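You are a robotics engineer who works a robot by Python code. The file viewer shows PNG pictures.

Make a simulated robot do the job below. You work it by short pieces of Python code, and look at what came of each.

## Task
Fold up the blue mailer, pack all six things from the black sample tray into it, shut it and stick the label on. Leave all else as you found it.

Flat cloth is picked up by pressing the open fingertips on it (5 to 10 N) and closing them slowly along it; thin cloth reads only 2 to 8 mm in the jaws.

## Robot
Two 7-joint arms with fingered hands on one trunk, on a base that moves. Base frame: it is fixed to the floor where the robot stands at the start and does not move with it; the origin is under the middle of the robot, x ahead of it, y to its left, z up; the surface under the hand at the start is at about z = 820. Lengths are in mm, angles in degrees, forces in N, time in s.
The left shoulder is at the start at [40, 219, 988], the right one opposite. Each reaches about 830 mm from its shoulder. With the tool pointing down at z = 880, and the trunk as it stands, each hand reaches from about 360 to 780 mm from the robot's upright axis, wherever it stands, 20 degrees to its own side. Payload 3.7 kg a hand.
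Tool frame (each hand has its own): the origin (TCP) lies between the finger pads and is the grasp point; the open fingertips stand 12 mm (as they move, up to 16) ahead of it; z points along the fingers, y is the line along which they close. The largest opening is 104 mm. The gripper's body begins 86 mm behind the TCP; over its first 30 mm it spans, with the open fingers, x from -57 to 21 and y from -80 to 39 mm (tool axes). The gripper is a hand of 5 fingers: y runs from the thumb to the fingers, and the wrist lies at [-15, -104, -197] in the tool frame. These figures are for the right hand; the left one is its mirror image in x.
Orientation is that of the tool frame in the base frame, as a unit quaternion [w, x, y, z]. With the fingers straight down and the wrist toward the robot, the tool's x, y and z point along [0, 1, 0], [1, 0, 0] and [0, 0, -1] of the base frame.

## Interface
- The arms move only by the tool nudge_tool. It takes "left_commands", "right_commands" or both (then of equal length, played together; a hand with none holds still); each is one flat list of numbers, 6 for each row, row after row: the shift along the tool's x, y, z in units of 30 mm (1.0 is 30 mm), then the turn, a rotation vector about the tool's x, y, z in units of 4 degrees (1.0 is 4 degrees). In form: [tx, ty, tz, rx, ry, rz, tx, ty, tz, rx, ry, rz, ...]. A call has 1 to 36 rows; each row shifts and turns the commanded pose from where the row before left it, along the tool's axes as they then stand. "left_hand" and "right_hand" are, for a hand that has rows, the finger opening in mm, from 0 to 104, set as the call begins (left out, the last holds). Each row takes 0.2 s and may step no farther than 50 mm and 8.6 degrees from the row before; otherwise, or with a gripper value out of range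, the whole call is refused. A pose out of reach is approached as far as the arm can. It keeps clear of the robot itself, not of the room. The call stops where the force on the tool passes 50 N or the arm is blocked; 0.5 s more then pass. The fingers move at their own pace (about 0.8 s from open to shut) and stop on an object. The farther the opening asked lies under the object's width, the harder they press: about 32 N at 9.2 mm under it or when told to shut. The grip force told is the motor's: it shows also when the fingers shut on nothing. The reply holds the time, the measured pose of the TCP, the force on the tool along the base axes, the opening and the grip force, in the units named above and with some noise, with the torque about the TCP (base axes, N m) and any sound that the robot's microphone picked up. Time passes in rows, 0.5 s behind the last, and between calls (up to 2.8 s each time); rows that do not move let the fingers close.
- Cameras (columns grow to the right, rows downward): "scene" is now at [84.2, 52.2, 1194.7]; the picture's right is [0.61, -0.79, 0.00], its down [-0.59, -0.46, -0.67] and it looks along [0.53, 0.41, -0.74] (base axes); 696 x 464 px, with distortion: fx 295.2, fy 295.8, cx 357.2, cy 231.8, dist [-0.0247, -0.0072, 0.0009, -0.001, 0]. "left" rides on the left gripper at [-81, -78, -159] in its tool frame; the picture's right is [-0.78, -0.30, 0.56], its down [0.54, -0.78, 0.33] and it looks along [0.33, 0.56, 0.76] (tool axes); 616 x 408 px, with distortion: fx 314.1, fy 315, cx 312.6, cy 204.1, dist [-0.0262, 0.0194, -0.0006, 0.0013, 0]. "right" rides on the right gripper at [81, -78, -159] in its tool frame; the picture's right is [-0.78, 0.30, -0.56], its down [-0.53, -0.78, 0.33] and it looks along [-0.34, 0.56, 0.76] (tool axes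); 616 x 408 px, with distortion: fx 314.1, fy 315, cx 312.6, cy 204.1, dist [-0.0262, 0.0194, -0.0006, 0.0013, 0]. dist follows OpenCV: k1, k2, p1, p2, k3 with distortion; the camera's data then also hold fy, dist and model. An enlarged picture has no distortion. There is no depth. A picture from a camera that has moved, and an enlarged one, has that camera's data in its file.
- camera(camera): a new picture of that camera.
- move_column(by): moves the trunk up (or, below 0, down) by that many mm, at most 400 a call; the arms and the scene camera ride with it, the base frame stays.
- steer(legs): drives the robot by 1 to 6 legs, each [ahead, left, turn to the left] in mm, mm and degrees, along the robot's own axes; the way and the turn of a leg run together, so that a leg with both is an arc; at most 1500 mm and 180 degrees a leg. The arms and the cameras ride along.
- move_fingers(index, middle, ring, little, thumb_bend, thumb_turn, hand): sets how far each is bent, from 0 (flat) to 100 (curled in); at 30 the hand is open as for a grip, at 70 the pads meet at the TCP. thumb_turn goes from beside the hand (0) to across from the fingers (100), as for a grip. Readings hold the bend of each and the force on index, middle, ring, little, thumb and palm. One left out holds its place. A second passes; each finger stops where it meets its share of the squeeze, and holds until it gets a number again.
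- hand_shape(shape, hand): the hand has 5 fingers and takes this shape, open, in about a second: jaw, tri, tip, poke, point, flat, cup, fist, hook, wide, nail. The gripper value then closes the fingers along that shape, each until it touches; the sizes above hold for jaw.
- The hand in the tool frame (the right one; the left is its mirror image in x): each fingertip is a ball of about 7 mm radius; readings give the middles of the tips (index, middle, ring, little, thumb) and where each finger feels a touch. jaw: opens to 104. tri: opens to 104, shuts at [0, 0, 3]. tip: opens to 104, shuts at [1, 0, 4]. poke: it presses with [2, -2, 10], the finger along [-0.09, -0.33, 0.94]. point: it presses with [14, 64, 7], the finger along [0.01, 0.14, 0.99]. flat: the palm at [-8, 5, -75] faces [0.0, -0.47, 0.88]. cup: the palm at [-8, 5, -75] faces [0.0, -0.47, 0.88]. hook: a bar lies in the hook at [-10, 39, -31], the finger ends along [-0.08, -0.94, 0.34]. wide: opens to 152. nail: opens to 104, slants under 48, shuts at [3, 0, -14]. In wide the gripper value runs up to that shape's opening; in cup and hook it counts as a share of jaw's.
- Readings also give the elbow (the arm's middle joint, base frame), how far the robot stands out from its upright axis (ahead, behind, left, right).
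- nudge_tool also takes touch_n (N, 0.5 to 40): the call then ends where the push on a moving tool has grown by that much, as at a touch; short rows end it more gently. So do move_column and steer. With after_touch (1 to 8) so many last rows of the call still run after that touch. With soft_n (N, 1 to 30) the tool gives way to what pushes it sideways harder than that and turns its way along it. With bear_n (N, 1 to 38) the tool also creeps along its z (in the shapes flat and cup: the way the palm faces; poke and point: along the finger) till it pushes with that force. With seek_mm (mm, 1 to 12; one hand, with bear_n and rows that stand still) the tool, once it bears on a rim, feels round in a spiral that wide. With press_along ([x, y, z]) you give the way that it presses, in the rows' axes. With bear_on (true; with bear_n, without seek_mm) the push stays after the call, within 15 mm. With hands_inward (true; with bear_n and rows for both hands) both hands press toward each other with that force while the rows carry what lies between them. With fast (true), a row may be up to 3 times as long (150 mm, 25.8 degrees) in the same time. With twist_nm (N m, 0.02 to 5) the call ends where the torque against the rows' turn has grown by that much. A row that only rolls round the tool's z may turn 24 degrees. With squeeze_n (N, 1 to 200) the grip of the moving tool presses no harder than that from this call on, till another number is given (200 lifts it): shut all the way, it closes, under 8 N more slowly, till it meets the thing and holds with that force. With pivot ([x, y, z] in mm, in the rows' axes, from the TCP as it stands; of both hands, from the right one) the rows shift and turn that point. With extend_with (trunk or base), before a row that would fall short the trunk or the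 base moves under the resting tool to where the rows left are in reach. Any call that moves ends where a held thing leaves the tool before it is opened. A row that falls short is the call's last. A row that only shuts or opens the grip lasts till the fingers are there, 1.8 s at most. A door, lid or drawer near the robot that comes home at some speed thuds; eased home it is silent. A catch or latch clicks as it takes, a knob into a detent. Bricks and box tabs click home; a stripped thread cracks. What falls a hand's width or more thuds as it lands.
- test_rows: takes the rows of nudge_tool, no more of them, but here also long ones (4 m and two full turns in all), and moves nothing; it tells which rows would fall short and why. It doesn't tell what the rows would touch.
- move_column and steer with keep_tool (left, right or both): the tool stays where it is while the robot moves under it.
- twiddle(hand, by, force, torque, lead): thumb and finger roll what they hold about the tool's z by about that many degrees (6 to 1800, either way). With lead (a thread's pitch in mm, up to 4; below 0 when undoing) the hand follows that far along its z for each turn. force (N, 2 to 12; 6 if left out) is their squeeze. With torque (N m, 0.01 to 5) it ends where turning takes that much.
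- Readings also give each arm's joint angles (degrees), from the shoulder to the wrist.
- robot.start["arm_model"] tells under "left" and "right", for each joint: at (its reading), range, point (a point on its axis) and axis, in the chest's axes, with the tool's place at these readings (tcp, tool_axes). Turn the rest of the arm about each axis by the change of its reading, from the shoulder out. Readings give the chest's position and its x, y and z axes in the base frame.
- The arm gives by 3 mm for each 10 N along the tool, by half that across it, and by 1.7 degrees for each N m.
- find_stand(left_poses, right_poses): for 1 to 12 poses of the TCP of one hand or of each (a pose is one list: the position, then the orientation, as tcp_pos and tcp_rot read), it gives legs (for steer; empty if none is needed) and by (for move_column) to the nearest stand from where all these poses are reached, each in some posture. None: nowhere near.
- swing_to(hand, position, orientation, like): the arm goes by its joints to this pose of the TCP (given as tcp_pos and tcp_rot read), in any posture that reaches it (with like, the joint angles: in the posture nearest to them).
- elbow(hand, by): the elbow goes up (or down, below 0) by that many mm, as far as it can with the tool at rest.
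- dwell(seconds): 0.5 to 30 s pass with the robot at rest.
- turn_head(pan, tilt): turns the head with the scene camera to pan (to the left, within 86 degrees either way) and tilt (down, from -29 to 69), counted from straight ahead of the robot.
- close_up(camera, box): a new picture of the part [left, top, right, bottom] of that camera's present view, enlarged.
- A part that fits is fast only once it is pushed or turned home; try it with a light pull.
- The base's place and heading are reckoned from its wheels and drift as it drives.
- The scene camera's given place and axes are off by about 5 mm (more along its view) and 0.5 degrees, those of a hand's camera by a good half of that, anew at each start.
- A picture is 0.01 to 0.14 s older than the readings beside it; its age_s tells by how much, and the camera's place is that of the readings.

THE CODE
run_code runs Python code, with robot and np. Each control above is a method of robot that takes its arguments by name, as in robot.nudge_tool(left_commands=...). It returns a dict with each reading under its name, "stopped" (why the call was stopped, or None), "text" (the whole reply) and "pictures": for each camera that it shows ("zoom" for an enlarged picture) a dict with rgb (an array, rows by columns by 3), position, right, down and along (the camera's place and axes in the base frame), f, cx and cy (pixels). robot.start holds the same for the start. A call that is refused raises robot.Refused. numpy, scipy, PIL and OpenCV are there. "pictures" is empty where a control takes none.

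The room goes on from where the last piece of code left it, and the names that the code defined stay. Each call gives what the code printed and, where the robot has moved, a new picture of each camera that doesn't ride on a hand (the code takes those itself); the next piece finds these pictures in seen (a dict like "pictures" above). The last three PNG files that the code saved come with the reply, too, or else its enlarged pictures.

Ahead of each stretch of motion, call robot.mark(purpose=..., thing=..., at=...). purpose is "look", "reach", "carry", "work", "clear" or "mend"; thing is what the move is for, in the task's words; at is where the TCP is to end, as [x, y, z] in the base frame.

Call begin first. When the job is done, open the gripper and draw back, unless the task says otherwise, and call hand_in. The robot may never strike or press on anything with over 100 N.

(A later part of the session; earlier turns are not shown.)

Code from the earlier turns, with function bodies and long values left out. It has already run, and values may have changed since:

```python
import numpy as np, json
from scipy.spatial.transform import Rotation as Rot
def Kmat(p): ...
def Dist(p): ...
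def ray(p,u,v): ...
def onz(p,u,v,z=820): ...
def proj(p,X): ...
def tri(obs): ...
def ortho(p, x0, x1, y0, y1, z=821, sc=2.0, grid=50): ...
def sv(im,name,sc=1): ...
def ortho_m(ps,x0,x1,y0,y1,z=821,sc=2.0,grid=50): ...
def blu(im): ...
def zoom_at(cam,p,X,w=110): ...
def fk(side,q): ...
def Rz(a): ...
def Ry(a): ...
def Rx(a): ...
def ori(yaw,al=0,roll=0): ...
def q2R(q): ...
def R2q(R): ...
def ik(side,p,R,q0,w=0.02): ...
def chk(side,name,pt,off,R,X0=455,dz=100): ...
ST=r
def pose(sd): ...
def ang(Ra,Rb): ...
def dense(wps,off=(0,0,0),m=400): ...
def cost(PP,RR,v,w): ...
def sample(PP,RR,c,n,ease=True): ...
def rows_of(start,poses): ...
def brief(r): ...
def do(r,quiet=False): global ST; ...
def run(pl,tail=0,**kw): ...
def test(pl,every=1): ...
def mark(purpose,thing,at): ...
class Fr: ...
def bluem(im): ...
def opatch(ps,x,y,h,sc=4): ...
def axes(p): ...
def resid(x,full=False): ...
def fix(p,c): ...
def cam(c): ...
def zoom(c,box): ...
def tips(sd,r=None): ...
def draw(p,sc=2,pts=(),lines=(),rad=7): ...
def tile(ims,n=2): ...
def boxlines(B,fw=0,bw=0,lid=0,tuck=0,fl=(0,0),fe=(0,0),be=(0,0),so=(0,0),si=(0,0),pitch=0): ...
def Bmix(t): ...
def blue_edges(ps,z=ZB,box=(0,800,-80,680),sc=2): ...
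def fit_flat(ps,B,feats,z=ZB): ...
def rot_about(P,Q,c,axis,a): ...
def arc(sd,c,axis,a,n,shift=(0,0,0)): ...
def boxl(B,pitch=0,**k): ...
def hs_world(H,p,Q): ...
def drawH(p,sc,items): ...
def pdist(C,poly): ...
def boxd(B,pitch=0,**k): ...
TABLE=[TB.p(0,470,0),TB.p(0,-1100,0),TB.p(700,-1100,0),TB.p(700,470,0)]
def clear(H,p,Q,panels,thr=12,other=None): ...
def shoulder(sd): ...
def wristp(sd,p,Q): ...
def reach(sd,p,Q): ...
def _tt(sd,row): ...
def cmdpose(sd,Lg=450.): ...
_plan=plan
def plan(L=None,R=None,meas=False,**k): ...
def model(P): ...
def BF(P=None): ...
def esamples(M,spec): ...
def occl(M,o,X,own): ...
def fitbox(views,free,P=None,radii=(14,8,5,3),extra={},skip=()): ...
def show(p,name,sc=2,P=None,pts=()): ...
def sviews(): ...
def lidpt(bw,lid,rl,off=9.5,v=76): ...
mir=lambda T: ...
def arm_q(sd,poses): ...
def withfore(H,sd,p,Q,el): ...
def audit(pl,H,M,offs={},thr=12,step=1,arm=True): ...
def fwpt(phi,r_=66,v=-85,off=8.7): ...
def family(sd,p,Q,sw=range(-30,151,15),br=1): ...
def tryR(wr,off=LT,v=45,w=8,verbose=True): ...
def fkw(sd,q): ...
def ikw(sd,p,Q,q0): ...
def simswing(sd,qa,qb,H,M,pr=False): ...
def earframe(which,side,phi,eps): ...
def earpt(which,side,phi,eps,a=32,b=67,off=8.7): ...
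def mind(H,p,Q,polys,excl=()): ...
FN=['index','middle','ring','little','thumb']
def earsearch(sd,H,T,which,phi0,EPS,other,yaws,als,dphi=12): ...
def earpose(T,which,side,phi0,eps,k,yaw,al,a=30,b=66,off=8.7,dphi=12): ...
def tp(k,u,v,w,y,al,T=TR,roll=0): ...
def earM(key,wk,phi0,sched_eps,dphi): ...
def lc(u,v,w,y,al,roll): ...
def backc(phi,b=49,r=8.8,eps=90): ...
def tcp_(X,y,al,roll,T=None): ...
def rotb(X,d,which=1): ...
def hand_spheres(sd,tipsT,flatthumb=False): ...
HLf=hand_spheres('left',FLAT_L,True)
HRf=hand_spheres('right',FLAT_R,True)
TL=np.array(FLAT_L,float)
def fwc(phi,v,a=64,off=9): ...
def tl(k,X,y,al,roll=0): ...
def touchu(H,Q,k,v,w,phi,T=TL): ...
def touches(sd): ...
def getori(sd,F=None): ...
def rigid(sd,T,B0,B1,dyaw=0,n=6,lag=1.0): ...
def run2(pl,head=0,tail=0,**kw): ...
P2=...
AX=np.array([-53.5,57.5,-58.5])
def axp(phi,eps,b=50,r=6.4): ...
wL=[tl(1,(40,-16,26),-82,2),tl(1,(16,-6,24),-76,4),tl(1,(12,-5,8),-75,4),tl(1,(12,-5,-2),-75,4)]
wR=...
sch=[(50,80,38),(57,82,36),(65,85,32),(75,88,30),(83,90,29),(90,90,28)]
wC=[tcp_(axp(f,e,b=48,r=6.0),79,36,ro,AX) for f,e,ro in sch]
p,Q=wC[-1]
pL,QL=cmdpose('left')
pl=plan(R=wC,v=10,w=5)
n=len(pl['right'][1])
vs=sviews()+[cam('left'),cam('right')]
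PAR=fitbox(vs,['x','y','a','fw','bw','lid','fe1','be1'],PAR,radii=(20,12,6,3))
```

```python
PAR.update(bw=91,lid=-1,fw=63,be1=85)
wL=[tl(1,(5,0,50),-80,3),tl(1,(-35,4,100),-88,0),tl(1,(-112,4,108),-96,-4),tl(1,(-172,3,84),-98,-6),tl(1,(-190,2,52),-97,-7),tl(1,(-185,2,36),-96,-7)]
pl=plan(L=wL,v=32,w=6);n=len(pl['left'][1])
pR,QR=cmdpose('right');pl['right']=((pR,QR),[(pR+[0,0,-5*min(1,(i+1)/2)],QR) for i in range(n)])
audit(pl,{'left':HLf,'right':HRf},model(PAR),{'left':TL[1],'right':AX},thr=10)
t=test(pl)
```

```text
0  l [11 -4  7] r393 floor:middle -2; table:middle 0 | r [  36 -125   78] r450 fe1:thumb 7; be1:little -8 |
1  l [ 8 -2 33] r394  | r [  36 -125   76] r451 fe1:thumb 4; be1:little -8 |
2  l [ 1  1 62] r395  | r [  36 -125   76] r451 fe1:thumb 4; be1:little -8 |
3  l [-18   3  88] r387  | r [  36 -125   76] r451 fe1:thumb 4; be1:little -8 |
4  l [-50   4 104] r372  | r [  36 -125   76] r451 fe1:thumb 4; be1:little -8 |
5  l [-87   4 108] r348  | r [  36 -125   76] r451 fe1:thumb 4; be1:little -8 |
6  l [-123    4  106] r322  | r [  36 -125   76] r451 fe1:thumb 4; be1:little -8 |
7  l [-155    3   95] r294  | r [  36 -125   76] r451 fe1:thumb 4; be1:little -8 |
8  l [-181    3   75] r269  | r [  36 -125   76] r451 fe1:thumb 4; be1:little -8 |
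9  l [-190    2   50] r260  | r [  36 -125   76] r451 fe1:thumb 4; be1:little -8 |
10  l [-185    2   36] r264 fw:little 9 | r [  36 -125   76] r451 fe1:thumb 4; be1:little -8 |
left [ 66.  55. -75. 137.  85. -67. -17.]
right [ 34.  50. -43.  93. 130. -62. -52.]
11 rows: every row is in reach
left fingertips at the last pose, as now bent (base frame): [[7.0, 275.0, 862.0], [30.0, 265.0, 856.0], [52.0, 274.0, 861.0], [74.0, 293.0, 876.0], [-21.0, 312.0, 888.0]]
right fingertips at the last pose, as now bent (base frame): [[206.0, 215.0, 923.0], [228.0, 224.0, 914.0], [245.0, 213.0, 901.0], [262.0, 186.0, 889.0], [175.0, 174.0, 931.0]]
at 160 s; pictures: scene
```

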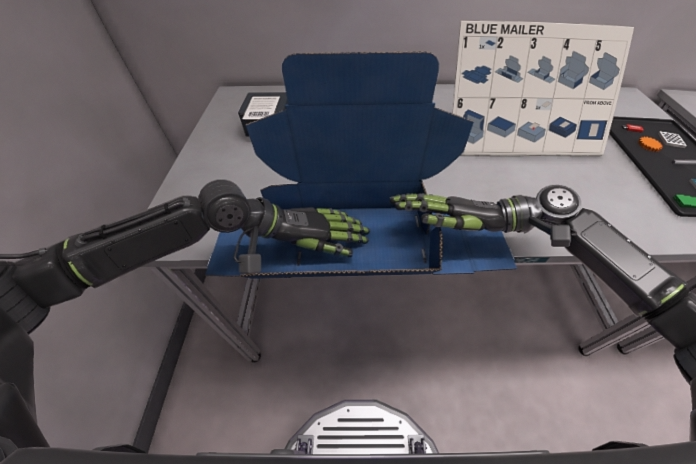

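```python
mark('reach','front wall of the mailer',wL[-1][0])
r=run(pl)
vs=sviews()+[cam('left'),cam('right')]
PAR=fitbox(vs,['x','y','a','fw','bw','lid','fe1','be1'],PAR,radii=(12,6,3));B=BF()
print(touches('left'),touches('right'),r['right_moment'])
show(vs[-2],'b.png',1.5);show(vs[-1],'c.png',1.5)
```

```text
t 162.7 stopped: None
  l [20.9, 369.2, 850.1] F [0.7, -0.2, 0.2] open 0.0 ff [0.0, 0.0, 0.1, 0.0, 0.0, 0.0] q [67, 54, -76, 137, 85, -67, -16]
  r [176.5, 154.0, 855.0] F [-0.1, -0.5, 12.2] open 0.1 ff [0.0, 0.1, 0.0, 11.6, 0.1, 0.0] q [34, 50, -42, 94, 130, -61, -53]
  # left joints allow a turn about the tool's z of: [200.0, -20.0]
  # right joints allow a turn about the tool's z of: [230.0, -130.0]
{'x': 213.0, 'y': 280.4, 'a': 4.9, 'fw': 63.2, 'bw': 93.5, 'lid': -3.9, 'fe1': 84.8, 'be1': 81.6} n 630 med 0.61
[] [None, None, None, [34.9, -130.8, 76.7], None] [0.04, -0.89, -0.1]
at 163 s; pictures: scene, b.png, c.png
```

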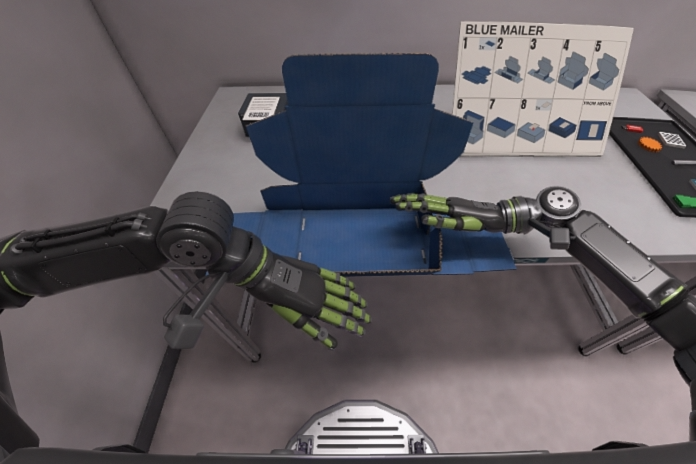

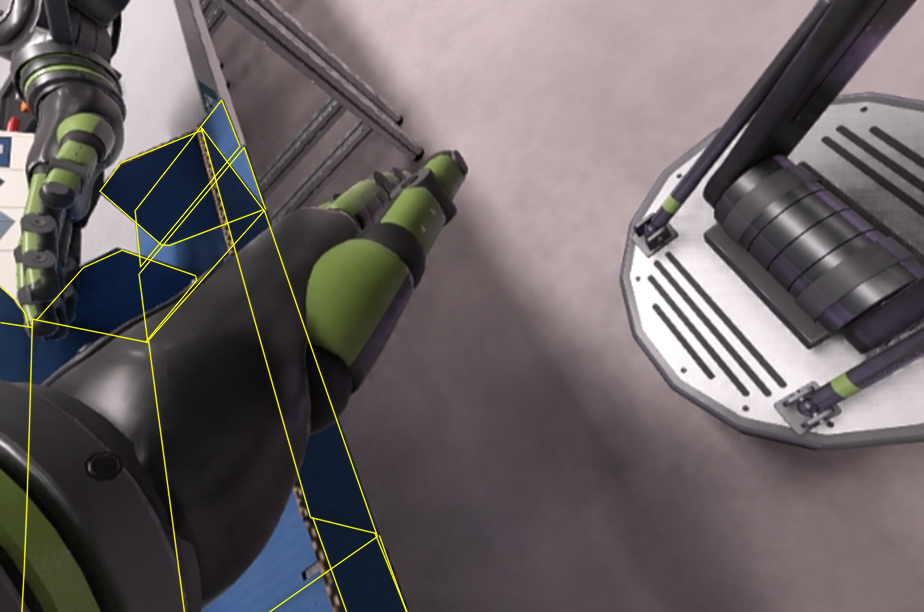

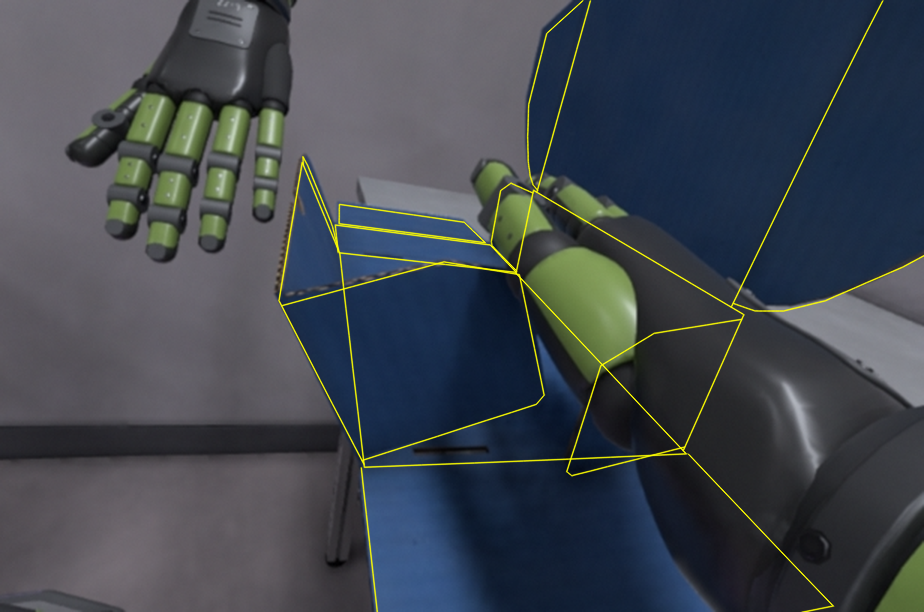

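```python
HRn=hand_spheres('right',ST['right_fingertips'],True)
p,Q=pose('right');ax0=B.inv(p+Q@AX);pc,Qc=cmdpose('right');axc=B.inv(pc+Qc@AX);print(ax0,axc,getori('right'))
Mu=model({**PAR,'fw':90.5,'bw':90.5,'lid':0,'fe1':85,'be1':83})
def parts(H,p,Q,poly):
    C,Rr=hs_world(H,p,Q);d=pdist(C,poly)-Rr-1.2;o={}
    for i,h in enumerate(H):
        if d[i]<o.get(h[0],(15,))[0]: o[h[0]]=(round(float(d[i]),1),np.round(B.inv(C[i])).astype(int).tolist())
    return o
print(parts(HRn,p,Q,Mu['be1']))
for y in(90,100,108):
    for ro in(8,2,-4):
        p_,Q_=tcp_(ax0,y,38,ro,AX);print(y,ro,round(reach('right',p_,Q_)),parts(HRn,p_,Q_,Mu['fe1']),parts(HRn,p_,Q_,Mu['be1']),clear(HRn,p_,Q_,{k:v for k,v in Mu.items() if k not in('fe1','be1')},15))
```

```text
[  37.1470327  -127.94835425   84.39752814] [  36.66632584 -125.52846626   75.63598001] [79.  36.8 26.1]
{'ring': (14.4, [16, -128, 97]), 'little': (-2.6, [34, -129, 84])}
90 8 482 {'index': (10.7, [-25, -133, 97]), 'thumb': (0.4, [-56, -129, 87])} {'ring': (9.2, [13, -132, 90]), 'little': (-3.7, [34, -130, 83])} 
90 2 483 {'index': (4.1, [-26, -133, 90]), 'middle': (12.1, [-7, -134, 90]), 'thumb': (-7.7, [-56, -129, 78])} {'ring': (7.3, [13, -132, 88]), 'little': (-4.0, [34, -130, 83])} 
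90 -4 484 {'index': (-2.1, [-26, -133, 84]), 'middle': (7.9, [-7, -134, 85]), 'thumb': (-7.8, [-55, -129, 68])} {'middle': (14.9, [-7, -134, 85]), 'ring': (5.2, [13, -132, 85]), 'little': (-4.3, [35, -130, 82])} 
100 8 517 {'index': (11.8, [-25, -131, 98]), 'thumb': (5.8, [-56, -138, 88])} {'ring': (9.1, [15, -136, 90]), 'little': (-3.8, [35, -131, 83])} 
100 2 517 {'index': (5.1, [-27, -131, 92]), 'middle': (13.3, [-6, -135, 91]), 'thumb': (1.5, [-56, -138, 78])} {'ring': (7.2, [14, -136, 88]), 'little': (-4.1, [35, -131, 83])} 
100 -4 518 {'index': (-1.5, [-27, -131, 85]), 'middle': (9.1, [-7, -135, 86]), 'thumb': (1.2, [-55, -138, 69])} {'ring': (5.1, [14, -136, 85]), 'little': (-4.4, [35, -130, 82])} 
108 8 543 {'index': (10.8, [-29, -128, 97])} {'ring': (9.2, [14, -133, 91]), 'little': (-3.8, [35, -131, 83])} 
108 2 544 {'index': (4.2, [-30, -128, 90]), 'middle': (13.7, [-9, -127, 93]), 'thumb': (14.2, [-54, -151, 78])} {'ring': (7.3, [14, -133, 88]), 'little': (-4.1, [35, -131, 83])} 
108 -4 544 {'index': (-2.4, [-30, -128, 83]), 'middle': (9.5, [-10, -128, 88]), 'thumb': (13.7, [-53, -151, 69])} {'ring': (5.2, [14, -133, 86]), 'little': (-4.4, [35, -131, 82])}
at 163 s; pictures: scene
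```

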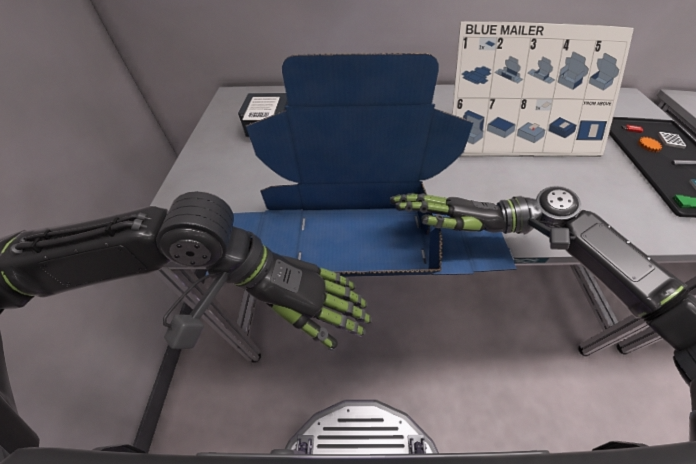

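```python
wL=[tl(1,X,-95,-7) for X in[(-174,2,36),(-164,2,38),(-151,2,41),(-140,2,44)]]
plL=plan(L=wL,v=10,w=5)['left'];nL=len(plL[1])
wR=[tcp_(axc+[-0.5,0,0],90,37,25,AX),tcp_(axc+[-2,0,0],100,38,12,AX),tcp_(axc+[-4,0,0.5],106,38,-3.5,AX)]
plR=plan(R=wR,v=10,w=5)['right'];nR=len(plR[1]);d=3;n=max(nL,nR+d)
def pad(pl_,before,n): 
    s,ps=pl_;ps=[s]*before+list(ps);return (s,ps+[ps[-1]]*(n-len(ps)))
pl={'left':pad(plL,0,n),'right':pad(plR,d,n)};print(nL,nR)
audit(pl,{'left':HLf,'right':HRn},lambda t:model({**PAR,'bw':91,'lid':-1,'fw':min(88,63+25*t*n/nL)}),{'left':TL[1],'right':AX},thr=6)
t=test(pl)
if 'every row' in t['text']:
    mark('work','front wall of the mailer',wL[-1][0])
    r=run(pl,tail=2)
    vs=sviews()+[cam('left'),cam('right')];PAR['fw']=89
    PAR=fitbox(vs,['x','y','a','fw','bw','lid','fe1','be1'],PAR,radii=(12,6,3));B=BF()
    print(touches('left'),touches('right'),r['right_moment'])
    show(vs[-2],'b.png',1.5);show(vs[-1],'c.png',1.5)
```

```text
6 10
0  l [-179    2   36] r266 fw:little 4 | r [  37 -126   76] r450 fe1:thumb 4; be1:little -10 |
1  l [-170    2   36] r273 fw:little 1 | r [  37 -126   76] r450 be1:little -10 |
2  l [-161    2   39] r282 fw:little -2 | r [  37 -126   76] r450 be1:little -10 |
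3  l [-152    2   41] r291 fw:little -5 | r [  36 -126   76] r457 be1:little -9 |
4  l [-144    2   43] r298 fw:little -7 | r [  36 -127   76] r472 be1:little -8 |
5  l [-140    2   44] r302 fw:little -5 | r [  36 -126   76] r487 be1:little -9 |
6  l [-140    2   44] r302 fw:little -2 | r [  35 -126   77] r496 be1:little -8 |
7  l [-140    2   44] r302 fw:little -2 | r [  35 -127   76] r507 be1:little -7 |
8  l [-140    2   44] r302 fw:little -2 | r [  35 -126   76] r517 fe1:thumb 2; be1:little -8 |
9  l [-140    2   44] r302 fw:little -2 | r [  34 -125   76] r522 fe1:index 1; be1:little -9 |
10  l [-140    2   44] r302 fw:little -2 | r [  33 -125   76] r528 fe1:index -4; be1:little -9 |
11  l [-140    2   44] r302 fw:little -2 | r [  33 -125   76] r533 fe1:index -7; be1:little -8 |
12  l [-140    2   44] r302 fw:little -2 | r [  33 -126   76] r536 fe1:index -8; be1:little -8 |
left [ 69.  53. -74. 128.  90. -68. -22.]
right [ 44.  36. -43.  65. 126. -91. -96.]
13 rows: every row is in reach
left fingertips at the last pose, as now bent (base frame): [[52.0, 279.0, 870.0], [74.0, 269.0, 862.0], [96.0, 278.0, 868.0], [118.0, 297.0, 884.0], [22.0, 315.0, 896.0]]
right fingertips at the last pose, as now bent (base frame): [[178.0, 182.0, 890.0], [194.0, 200.0, 893.0], [218.0, 200.0, 891.0], [248.0, 185.0, 891.0], [168.0, 131.0, 881.0]]
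t 167.0 stopped: None
  l [63.9, 376.8, 858.1] F [0.7, 0.6, -0.7] open 0.0 ff [0.0, 0.0, 0.0, 0.1, 0.0, 0.1] q [69, 52, -74, 128, 90, -69, -22]
  r [216.3, 130.9, 817.7] F [0.1, -1.7, 17.0] open 0.1 ff [11.1, 0.0, 0.1, 5.6, 0.0, 0.0] q [44, 36, -42, 65, 127, -92, -97]
  # left joints allow a turn about the tool's z of: [180.0, -40.0]
  # right joints allow a turn about the tool's z of: [80.0, -80.0]
{'x': 216.3, 'y': 280.3, 'a': 3.9, 'fw': 91.0, 'bw': 92.7, 'lid': -1.3, 'fe1': 81.3, 'be1': 80.5} n 536 med 0.73
[] [[-35.2, -132.4, 73.9], None, None, [33.9, -130.8, 75.3], None] [0.4, 0.12, -0.04]
at 167 s; pictures: scene, b.png, c.png
```

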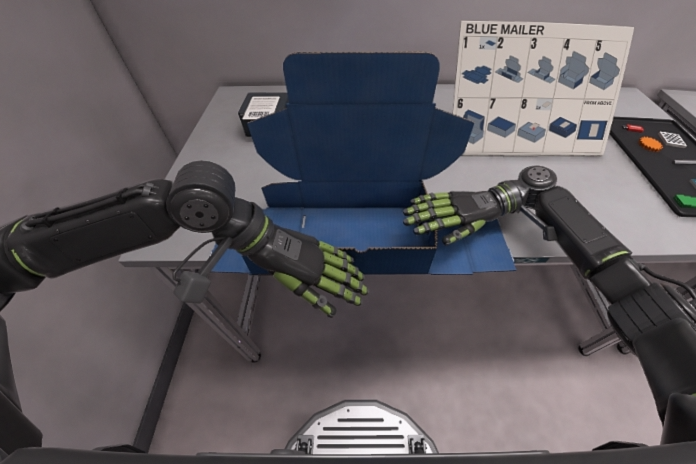

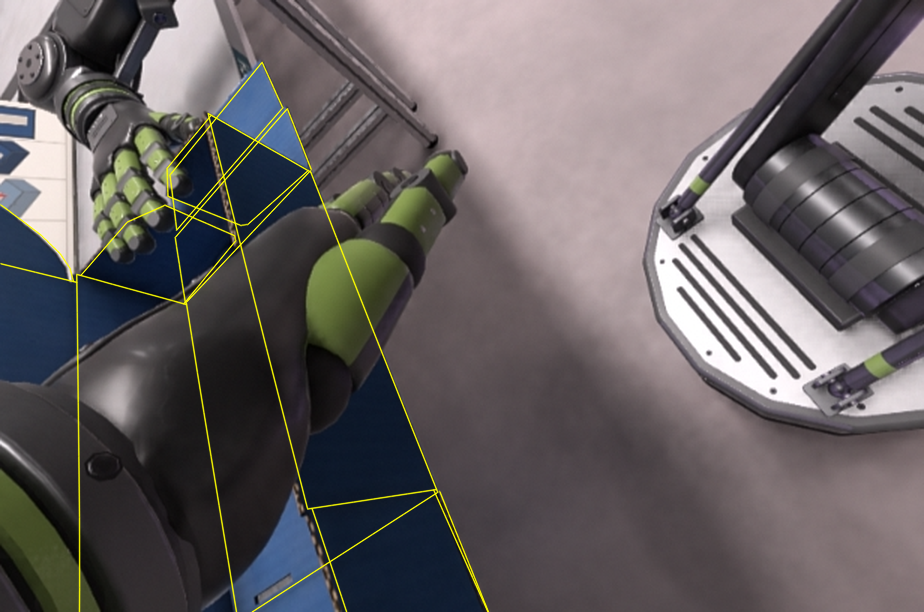

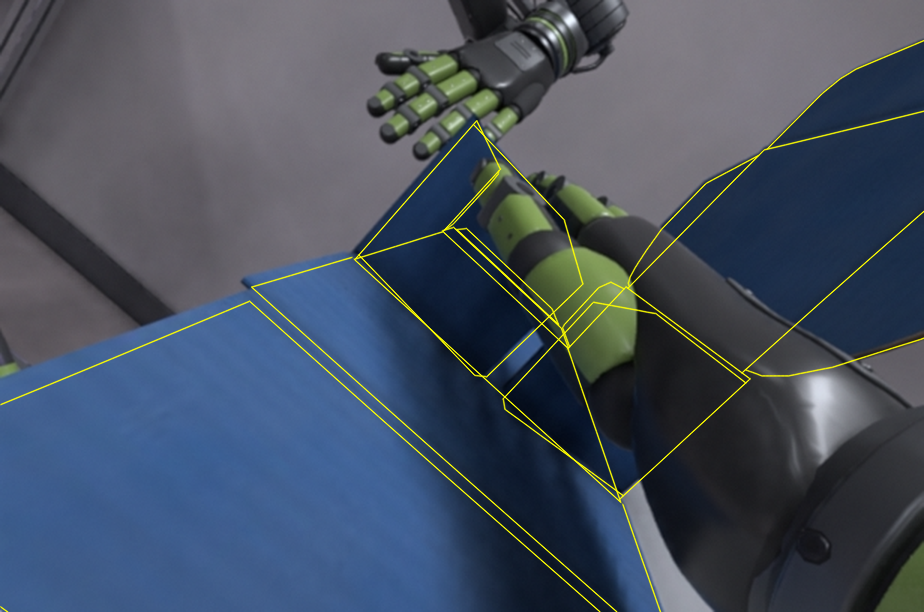

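```python
HRn=hand_spheres('right',ST['right_fingertips'],True);othR=(HRn,)+pose('right')
PAR.update(bw=91.5,lid=0,fw=91)
def earsearch2(which,EPS,yaws,als,a=40,b=66,P=None):
    key=('fe' if which<0 else 'be')+'0';P=P or PAR;phi=P['fw' if which<0 else 'bw']
    q0=np.array(ST['left_joint angles']);C_=np.array(ST['chest axes']).T;c_=np.array(ST['chest position'])
    for eps in EPS:
        M=model({**P,key:eps});M['table']=TABLE;s_={}
        for k in range(4):
            for y in yaws:
                for al in als:
                    Q=B.r(y,al);p=earpt(which,1,phi,eps,a,b)-Q@TL[k]
                    if not 255<reach('left',p,Q)<595: continue
                    d=mind(HLf,p,Q,M,(FN[k],));d2=mind(HLf,p,Q,M,tuple(set(h[0] for h in HLf)-{FN[k]}))
                    if d[0]>1 and d2[0]>-2.5: s_.setdefault((FN[k][0],al),[]).append(y)
        print(eps,{f'{k}{al}':(min(v),max(v)) for (k,al),v in s_.items()})
earsearch2(-1,[0,20,40,60,90,120,140,160,175],range(-130,-39,10),[-15,0,15])
print()
earsearch2(+1,[0,20,40,60,90,120,140,160,175],range(-130,-29,10),[-15,0,15],a=30,P={**PAR,'fe0':90})
```

```text
0 {'i-15': (-90, -90), 'i0': (-90, -90), 'i15': (-90, -90), 'm-15': (-100, -80), 'm0': (-100, -80), 'm15': (-100, -70), 'r-15': (-100, -60), 'r0': (-100, -60), 'r15': (-100, -60), 'l-15': (-110, -70), 'l0': (-100, -70), 'l15': (-100, -60)}
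20 {'i-15': (-110, -110), 'i0': (-110, -110), 'i15': (-110, -110), 'm-15': (-120, -100), 'm0': (-120, -50), 'm15': (-110, -50), 'r-15': (-120, -60), 'r0': (-120, -60), 'r15': (-120, -50), 'l-15': (-130, -70), 'l0': (-120, -70), 'l15': (-120, -70)}
40 {'i-15': (-130, -130), 'i0': (-130, -130), 'i15': (-130, -130), 'm-15': (-130, -40), 'm0': (-130, -50), 'm15': (-130, -40), 'r-15': (-130, -60), 'r0': (-130, -60), 'r15': (-130, -70), 'l-15': (-130, -90), 'l0': (-130, -90), 'l15': (-130, -90)}
60 {'i-15': (-40, -40), 'i0': (-40, -40), 'i15': (-40, -40), 'm0': (-130, -40), 'm15': (-130, -40), 'm-15': (-80, -50), 'r-15': (-130, -80), 'r0': (-130, -80), 'r15': (-130, -90), 'l-15': (-130, -110), 'l0': (-130, -110), 'l15': (-130, -110)}
90 {'i-15': (-70, -50), 'i0': (-70, -40), 'i15': (-70, -40), 'm0': (-120, -70), 'm15': (-120, -70), 'm-15': (-110, -80), 'r-15': (-130, -110), 'r0': (-130, -110), 'r15': (-130, -120)}
120 {'i-15': (-110, -40), 'i0': (-100, -70), 'i15': (-100, -70), 'm-15': (-120, -110), 'm0': (-120, -100), 'm15': (-120, -100), 'r-15': (-40, -40)}
140 {'i-15': (-110, -100), 'i0': (-110, -90), 'i15': (-110, -90), 'm0': (-120, -120), 'm15': (-120, -120), 'm-15': (-50, -50)}
160 {'i15': (-120, -70), 'i0': (-110, -70)}
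175 {'i-15': (-90, -90), 'i0': (-90, -90), 'i15': (-90, -90)}

0 {'i-15': (-100, -80), 'i0': (-90, -80), 'i15': (-90, -80), 'm-15': (-90, -80), 'm0': (-90, -80), 'm15': (-90, -80), 'r-15': (-100, -90), 'r0': (-100, -90), 'r15': (-100, -90), 'l0': (-110, -90), 'l15': (-100, -90)}
20 {'i-15': (-120, -60), 'i0': (-100, -60), 'i15': (-90, -60), 'm-15': (-70, -60), 'm0': (-70, -60), 'm15': (-70, -60), 'r-15': (-80, -70), 'r0': (-80, -70), 'r15': (-80, -70), 'l0': (-100, -70), 'l15': (-100, -70)}
40 {'i-15': (-110, -40), 'i0': (-110, -40), 'i15': (-100, -40), 'm-15': (-130, -40), 'm0': (-110, -40), 'm15': (-100, -40), 'r-15': (-60, -50), 'r0': (-60, -50), 'r15': (-60, -50), 'l0': (-70, -70), 'l15': (-70, -50)}
60 {'i-15': (-90, -30), 'i0': (-90, -30), 'i15': (-90, -30), 'm-15': (-130, -30), 'm0': (-120, -30), 'm15': (-110, -30), 'r-15': (-130, -120), 'r0': (-130, -40), 'r15': (-40, -40), 'l0': (-130, -120), 'l15': (-120, -120)}
90 {'i-15': (-60, -50), 'i0': (-60, -40), 'i15': (-60, -40), 'm-15': (-100, -80), 'm0': (-100, -70), 'm15': (-100, -70), 'r0': (-130, -110), 'r-15': (-120, -110), 'r15': (-120, -120)}
120 {'i-15': (-30, -30), 'm-15': (-50, -30), 'r-15': (-60, -60)}
140 {'m-15': (-50, -30), 'm0': (-40, -40), 'r-15': (-70, -40)}
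160 {'m-15': (-30, -30), 'm0': (-30, -30), 'r-15': (-50, -30), 'r0': (-50, -30), 'l0': (-60, -30)}
175 {'r-15': (-40, -30), 'r0': (-40, -30), 'l0': (-60, -40)}
at 167 s; pictures: none, as the robot has not moved
```

```python
def ep(which,e,k,y,al,ro,a,b=66,off=8.0,P=None):
    P=P or PAR;Q=B.r(y,al,ro);return earpt(which,1,P['fw' if which<0 else 'bw'],e,a,b,off)-Q@TL[k],Q
def chk(which,sch,P):
    key=('fe' if which<0 else 'be')+'0';q=np.array(ST['left_joint angles']);C_=np.array(ST['chest axes']).T;c_=np.array(ST['chest position'])
    for s in sch:
        p,Q=ep(which,*s,P=P);q,e=ik('left',C_.T@(p-c_),C_.T@Q,q,w=.05);el=c_+C_@fk('left',q)[2][3]
        M=model({**P,key:s[0]});oth_=mind(HLf,p,Q,{key:M[key]},(FN[s[1]],))
        print(s,'r',round(reach('left',p,Q)),'q',np.round(q).astype(int),clear(withfore(HLf,'left',p,Q,el),p,Q,M,10,othR),'| non-contact',round(oth_[0]),oth_[1])
schF=[(0,2,-68,10,0,45),(25,2,-70,8,0,45),(55,1,-76,4,0,46),(90,1,-88,0,0,48),(120,0,-96,-5,-5,50),(145,0,-104,-10,-10,52),(162,0,-110,-13,-13,52),(174,0,-112,-14,-14,52)]
chk(-1,schF,PAR)
schB=[(0,0,-78,0,0,35),(20,0,-72,0,0,35),(40,0,-68,0,0,35),(65,1,-66,-3,0,36),(90,1,-62,-6,0,38),(120,1,-52,-10,0,40),(140,2,-48,-10,0,42),(160,2,-42,-10,0,42),(174,2,-40,-10,0,42)]
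chk(1,schB,{**PAR,'fe0':88})
```

```text
(0, 2, -68, 10, 0, 45) r 307 q [ 64  95 -89 127 120 -35 -62] fe0:ring -0 | non-contact 9 fe0:little
(25, 2, -70, 8, 0, 45) r 332 q [ 66  89 -87 122 118 -41 -58] fe0:ring -1 | non-contact 10 fe0:middle
(55, 1, -76, 4, 0, 46) r 385 q [ 72  78 -85 110 117 -53 -58] fe0:middle -1 | non-contact 3 fe0:ring
(90, 1, -88, 0, 0, 48) r 424 q [ 77  64 -85 100 116 -64 -61] fe0:middle -1 | non-contact 7 fe0:index
(120, 0, -96, -5, -5, 50) r 466 q [ 82  49 -87  88 115 -74 -61] fe0:index -1 | non-contact 3 fe0:middle
(145, 0, -104, -10, -10, 52) r 483 q [ 85  40 -89  83 115 -83 -61] fe0:index -1; fl0:wrist -0 | non-contact 7 fe0:middle
(162, 0, -110, -13, -13, 52) r 490 q [ 86  35 -90  81 115 -88 -62] fe0:index -1; fl0:wrist -14 | non-contact 7 fe0:thumb
(174, 0, -112, -14, -14, 52) r 484 q [ 87  34 -91  83 114 -89 -61] fw:thumb 4; lid:wrist 6; tuck:wrist 10; fe0:index -1; fl0:wrist -14 | non-contact 5 fe0:thumb
(0, 0, -78, 0, 0, 35) r 530 q [ 66  49 -63  67 106 -76 -67] be0:index -3 | non-contact 16 be0:middle
(20, 0, -72, 0, 0, 35) r 488 q [ 62  57 -63  82 105 -69 -57] be0:index -0 | non-contact 20 be0:middle
(40, 0, -68, 0, 0, 35) r 452 q [ 60  62 -63  92 103 -63 -48] be0:index -0 | non-contact 16 be0:middle
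(65, 1, -66, -3, 0, 36) r 397 q [ 60  67 -64 107  97 -61 -34] be0:index -1 | non-contact -1 be0:index
(90, 1, -62, -6, 0, 38) r 367 q [ 62  65 -66 114  88 -63 -18] fe0:index -6; be0:middle -0 | non-contact 3 be0:index
(120, 1, -52, -10, 0, 40) r 342 q [ 65  58 -67 120  76 -70   7] fe0:thumb 6; be0:middle -0 | non-contact 7 be0:index
(140, 2, -48, -10, 0, 42) r 332 q [ 65  51 -69 122  69 -74  20] be0:ring -0 | non-contact 3 be0:middle
(160, 2, -42, -10, 0, 42) r 343 q [ 66  45 -70 119  64 -77  29] be0:ring -0 | non-contact 6 be0:middle
(174, 2, -40, -10, 0, 42) r 356 q [ 67  43 -70 116  63 -77  30] bw:ring 6; be0:ring -0 | non-contact 3 be0:little
at 167 s; pictures: none, as the robot has not moved
```

```python
schF=[(0,2,-68,6,0,45),(25,2,-70,2,0,45),(55,1,-74,-4,0,47),(90,1,-86,-12,0,50),(120,0,-93,-19,0,53),(145,0,-98,-24,0,55),(162,0,-100,-27,0,56),(174,0,-101,-28,0,56)]
chk(-1,schF,PAR)
schB=[(0,0,-78,-4,0,35,66),(20,0,-72,-6,0,37,66),(40,0,-66,-10,0,40,64),(65,0,-58,-16,0,44,62),(90,1,-60,-22,0,48,52),(120,1,-52,-26,0,50,56),(140,2,-48,-26,0,50,60),(160,2,-42,-24,0,50,62),(174,2,-40,-22,0,50,62)]
chk(1,schB,{**PAR,'fe0':88})
```

```text
(0, 2, -68, 6, 0, 45) r 300 q [ 64  95 -85 129 112 -39 -52] fe0:ring -0 | non-contact 9 fe0:little
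(25, 2, -70, 2, 0, 45) r 322 q [ 67  88 -83 124 108 -47 -46] fe0:ring -1 | non-contact 10 fe0:middle
(55, 1, -74, -4, 0, 47) r 369 q [ 74  76 -81 113 106 -60 -43] fe0:middle -1 | non-contact 4 fe0:ring
(90, 1, -86, -12, 0, 50) r 406 q [ 81  61 -82 104 103 -73 -45] fe0:middle -1 | non-contact 6 fe0:index
(120, 0, -93, -19, 0, 53) r 431 q [ 85  48 -84  98 100 -79 -44] fe0:index -1 | non-contact 5 fe0:middle
(145, 0, -98, -24, 0, 55) r 425 q [ 88  43 -86 100  98 -83 -41] fe0:index -1 | non-contact 6 fe0:thumb
(162, 0, -100, -27, 0, 56) r 413 q [ 90  40 -87 103  97 -85 -38] fw:thumb 6; fe0:index -1 | non-contact 10 fe0:thumb
(174, 0, -101, -28, 0, 56) r 402 q [ 90  40 -87 105  96 -85 -36] fw:index 6; fe0:index -1 | non-contact 14 fe0:thumb
(0, 0, -78, -4, 0, 35, 66) r 527 q [ 69  49 -65  68 104 -77 -64] be0:index -3 | non-contact 16 be0:middle
(20, 0, -72, -6, 0, 37, 66) r 485 q [ 67  56 -66  83 101 -73 -51] be0:index -0 | non-contact 20 be0:middle
(40, 0, -66, -10, 0, 40, 64) r 444 q [ 68  60 -67  95  95 -72 -35] be0:index -0 | non-contact 17 be0:middle
(65, 0, -58, -16, 0, 44, 62) r 404 q [ 71  59 -69 105  87 -76 -15] be0:index -0 | non-contact 13 be0:middle
(90, 1, -60, -22, 0, 48, 52) r 393 q [ 76  54 -71 108  86 -85  -8] fe0:index 5; be0:index -4 | non-contact -4 be0:index
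(120, 1, -52, -26, 0, 50, 56) r 388 q [ 78  47 -73 109  84 -90   9] be0:middle -0 | non-contact 3 be0:index
(140, 2, -48, -26, 0, 50, 60) r 381 q [ 78  41 -74 110  81 -90  20] be0:middle -0 | non-contact 0 be0:middle
(160, 2, -42, -24, 0, 50, 62) r 388 q [ 78  38 -74 109  78 -89  27] be0:ring -0 | non-contact 5 be0:little
(174, 2, -40, -22, 0, 50, 62) r 394 q [ 78  37 -74 107  76 -88  28] bw:little 3; lid:little 7; be0:ring -0 | non-contact 0 be0:little
at 167 s; pictures: none, as the robot has not moved
```

```python
wp=[tl(1,(-150,50,42),-90,-4),tl(1,(-142,130,40),-76,2),ep(-1,0,2,-68,6,0,45,66,16)]+[ep(-1,*s) for s in schF[:6]]
plL=plan(L=wp,v=24,w=5)['left'];n=len(plL[1])
pR,QR=cmdpose('right');axc=B.inv(pR+QR@AX);print(axc,getori('right'))
cR=pR+QR@AX;Q2=Rot.from_rotvec(np.radians(1.3)*(B.r(106,0)@np.array([0,1,0]))).as_matrix()@QR
pR2=cR+[0,0,-4]-Q2@AX
pl={'left':plL,'right':((pR,QR),[(pR2,Q2)]*n)}
print(B.inv(pR+QR@np.array([10,64,-53])),B.inv(pR2+Q2@np.array([10,64,-53])))
audit({'left':plL},{'left':HLf,'right':HRn},{k:v for k,v in model(PAR).items() if k!='fe0'},{'left':TL[1]},thr=10)
t=test(pl)
```

```text
[  31.61144146 -124.6608666    75.71947664] [107.   38.8  -4.2]
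[ -31.46436537 -135.09346978   71.55373726] [ -31.53950062 -135.11501446   68.99563603]
0  l [-145   10   43] r295 fw:little 7 |
1  l [-148   30   43] r288  |
2  l [-150   54   42] r281  |
3  l [-149   78   41] r273  |
4  l [-148  104   40] r269  |
5  l [-142  130   40] r273  |
6  l [-131  158   41] r284  |
7  l [-115  176   43] r296  |
8  l [-93 175  42] r313  |
9  l [-71 173  43] r332  |
10  l [-51 172  45] r352  |
11  l [-33 169  47] r372  |
12  l [-25 158  49] r386  |
13  l [-20 143  50] r397  |
14  l [-14 128  50] r410  |
15  l [ -4 110  48] r424  |
16  l [-3 89 46] r431  |
17  l [-12  74  47] r428  |
18  l [-20  66  48] r425  |
left [ 83.  42. -79. 100.  94. -87. -41.]
19 rows: every row is in reach
left fingertips at the last pose, as now bent (base frame): [[172.0, 353.0, 876.0], [194.0, 344.0, 866.0], [216.0, 349.0, 875.0], [239.0, 361.0, 895.0], [144.0, 381.0, 912.0]]
right fingertips at the last pose, as now bent (base frame): [[177.0, 183.0, 888.0], [194.0, 200.0, 890.0], [218.0, 200.0, 888.0], [249.0, 184.0, 884.0], [167.0, 131.0, 879.0]]
at 167 s; pictures: scene
```

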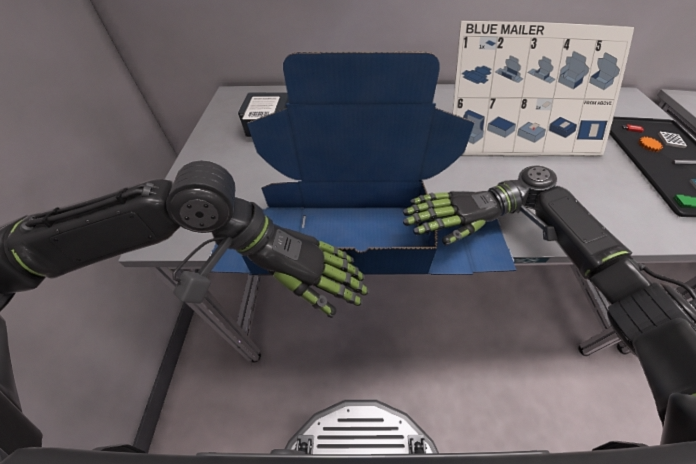

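```python
mark('work','front-left ear of the mailer',wp[-1][0])
r=run(pl,tail=1)
vs=sviews()+[cam('left'),cam('right')];PAR['fe0']=143
PAR=fitbox(vs,['x','y','a','fw','bw','lid','fe0','fe1','be1'],PAR,radii=(16,10,6,3));B=BF()
print(touches('left'),touches('right'),r['right_moment'])
show(vs[-2],'b.png',1.5);show(cam('scene'),'c.png',2)
```

```text
t 171.6 stopped: None
  l [190.0, 451.0, 891.8] F [0.4, 0.2, -0.2] open 95.8 ff [0.6, 0.0, 0.1, 0.1, 0.0, 0.0] q [80, 42, -75, 99, 93, -90, -41]
  r [216.2, 130.7, 821.1] F [0.4, -1.3, 20.6] open 95.9 ff [1.8, 0.0, 0.0, 20.3, 0.0, 0.0] q [44, 37, -42, 66, 128, -92, -96]
  # left joints allow a turn about the tool's z of: [140.0, -200.0]
  # right joints allow a turn about the tool's z of: [80.0, -80.0]
{'x': 216.6, 'y': 281.5, 'a': 3.4, 'fw': 90.3, 'bw': 92.8, 'lid': -1.6, 'fe0': 149.0, 'fe1': 74.2, 'be1': 80.6} n 589 med 0.79
[[-45.4, 68.5, 52.1], None, None, None, None] [[-33.9, -134.3, 76.0], None, None, [33.6, -132.6, 76.3], None] [0.55, -0.78, -0.08]
at 172 s; pictures: scene, b.png, c.png
```

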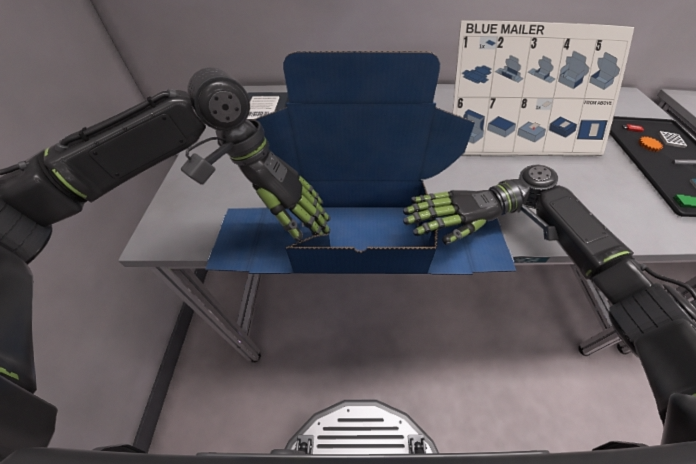

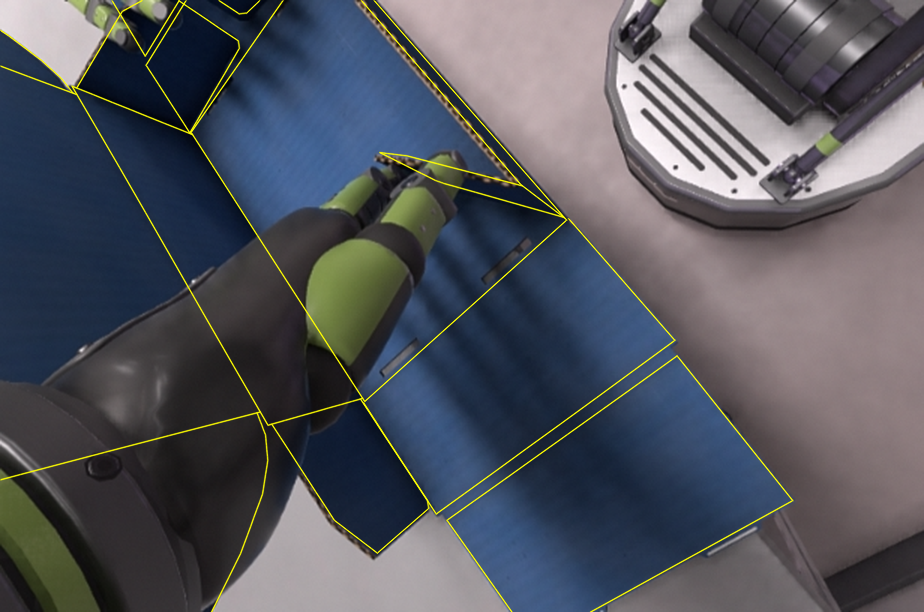

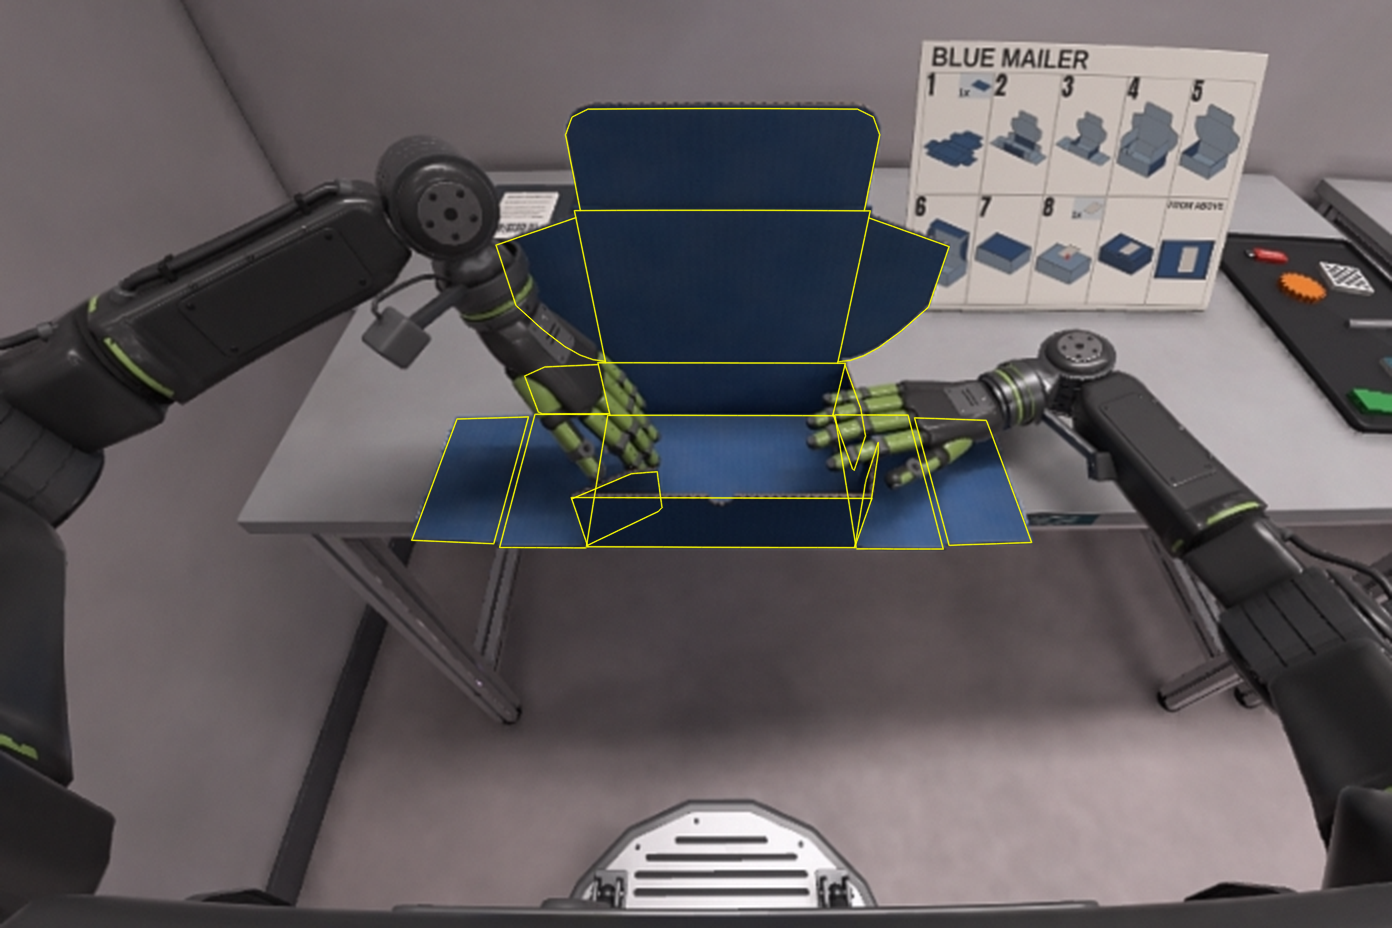

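```python
PAR.update(fe1=80)
wA=[ep(-1,*s) for s in [(162,0,-100,-27,0,56),(175,0,-101,-28,0,56)]]
plL=plan(L=wA,v=12,w=4)['left'];n=len(plL[1])
pR,QR=cmdpose('right');cR=pR+QR@AX;Q2=Rot.from_rotvec(np.radians(-0.8)*(B.r(106,0)@np.array([0,1,0]))).as_matrix()@QR
pl={'left':plL,'right':((pR,QR),[(cR+[0,0,0.3]-Q2@AX,Q2)]*n)}
wB=[ep(-1,*s) for s in [(145,0,-98,-24,0,55),(120,0,-93,-19,0,53),(90,1,-86,-12,0,50)]]+[tl(1,(20,190,46),-82,-8),tl(0,(72,228,38),-80,-5),tl(0,(101,220,35),-79,-4),ep(1,0,0,-79,-4,0,35,66,16)]
pB=_plan(L=wB,start={'left':wA[-1]},v=26,w=5)
audit(pB,{'left':HLf,'right':HRn},{k:v for k,v in model({**PAR,'bw':91.5,'lid':0}).items() if k!='fe0'},{'left':TL[0]},thr=10)
```

```text
0  l [-58  64  57] r413 fw:thumb 6 |
1  l [-39  76  56] r427  |
2  l [-26  92  54] r433  |
3  l [-25 111  54] r428  |
4  l [-38 130  56] r412  |
5  l [-34 153  56] r415  |
6  l [-20 176  54] r433  |
7  l [ -1 196  51] r455  |
8  l [ 21 212  47] r480  |
9  l [ 45 223  42] r505  |
10  l [ 71 228  38] r531  |
11  l [ 97 223  35] r552  |
12  l [100 203  36] r547 be0:index 8 |
13  l [ 98 191  37] r542 be0:index 5 |
left [ 72.  46. -68.  63. 106. -78. -68.]
at 172 s; pictures: scene
```

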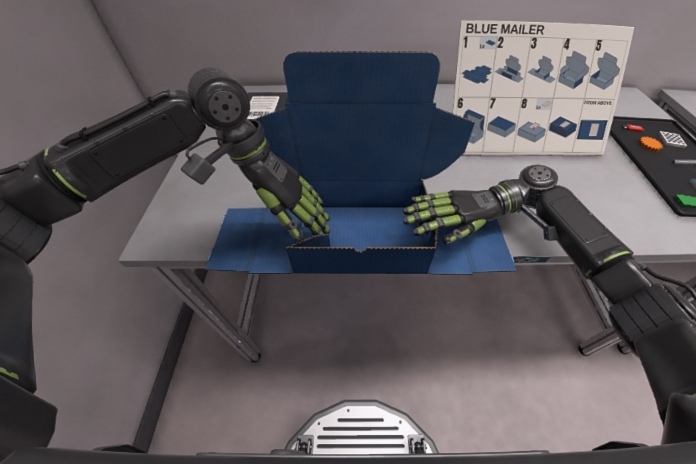

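```python
mark('work','front-left ear of the mailer',wA[-1][0])
r=run(pl,tail=1);print(touches('left'),touches('right'))
if not r['stopped']:
    mark('reach','back-left ear of the mailer',wB[-2][0])
    r=run(plan(L=wB[:-1],v=26,w=5))
    vs=sviews()+[cam('left'),cam('right')];PAR['fe0']=88
    PAR=fitbox(vs,['x','y','a','fw','bw','lid','fe0','be0','be1'],PAR,radii=(16,10,6,3));B=BF()
    print(touches('left'),touches('right'),r['right_moment'])
    show(vs[-2],'b.png',1.5);show(cam('scene'),'c.png',2)
```

```text
t 173.0 stopped: None
  l [164.6, 432.0, 902.0] F [1.2, -0.4, -0.6] open 0.3 ff [1.2, 0.1, 0.0, 0.0, 0.0, 0.1] q [82, 39, -76, 105, 92, -93, -36]
  r [215.1, 131.7, 816.2] F [-1.2, -0.8, 15.3] open 0.1 ff [12.2, 0.0, 0.0, 3.1, 0.0, 0.1] q [44, 36, -42, 65, 127, -92, -96]
  # left joints allow a turn about the tool's z of: [150.0, -190.0]
  # right joints allow a turn about the tool's z of: [80.0, -80.0]
[[-78.4, 57.9, 57.3], None, None, None, None] [[-33.8, -132.5, 77.1], None, None, [33.8, -131.0, 75.9], None]
t 176.1 stopped: None
  l [291.1, 603.2, 838.3] F [0.5, -0.2, 0.6] open 0.3 ff [0.0, 0.0, 0.1, 0.0, 0.0, 0.0] q [72, 46, -67, 58, 106, -80, -73]
  r [216.2, 130.8, 817.7] F [0.9, -3.0, 16.2] open 0.1 ff [16.9, 0.0, 0.0, 0.6, 0.0, 0.0] q [44, 36, -42, 64, 128, -92, -96]
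  # left joints allow a turn about the tool's z of: [40.0, -230.0]
{'x': 212.7, 'y': 282.0, 'a': 5.1, 'fw': 90.9, 'bw': 91.1, 'lid': -0.8, 'fe0': 106.7, 'be0': 0.5, 'be1': 81.5} n 576 med 0.62
[] [[-32.0, -133.6, 75.7], None, None, [35.5, -134.7, 76.6], None] [0.49, 0.34, 0.1]
at 176 s; pictures: scene, b.png, c.png
```

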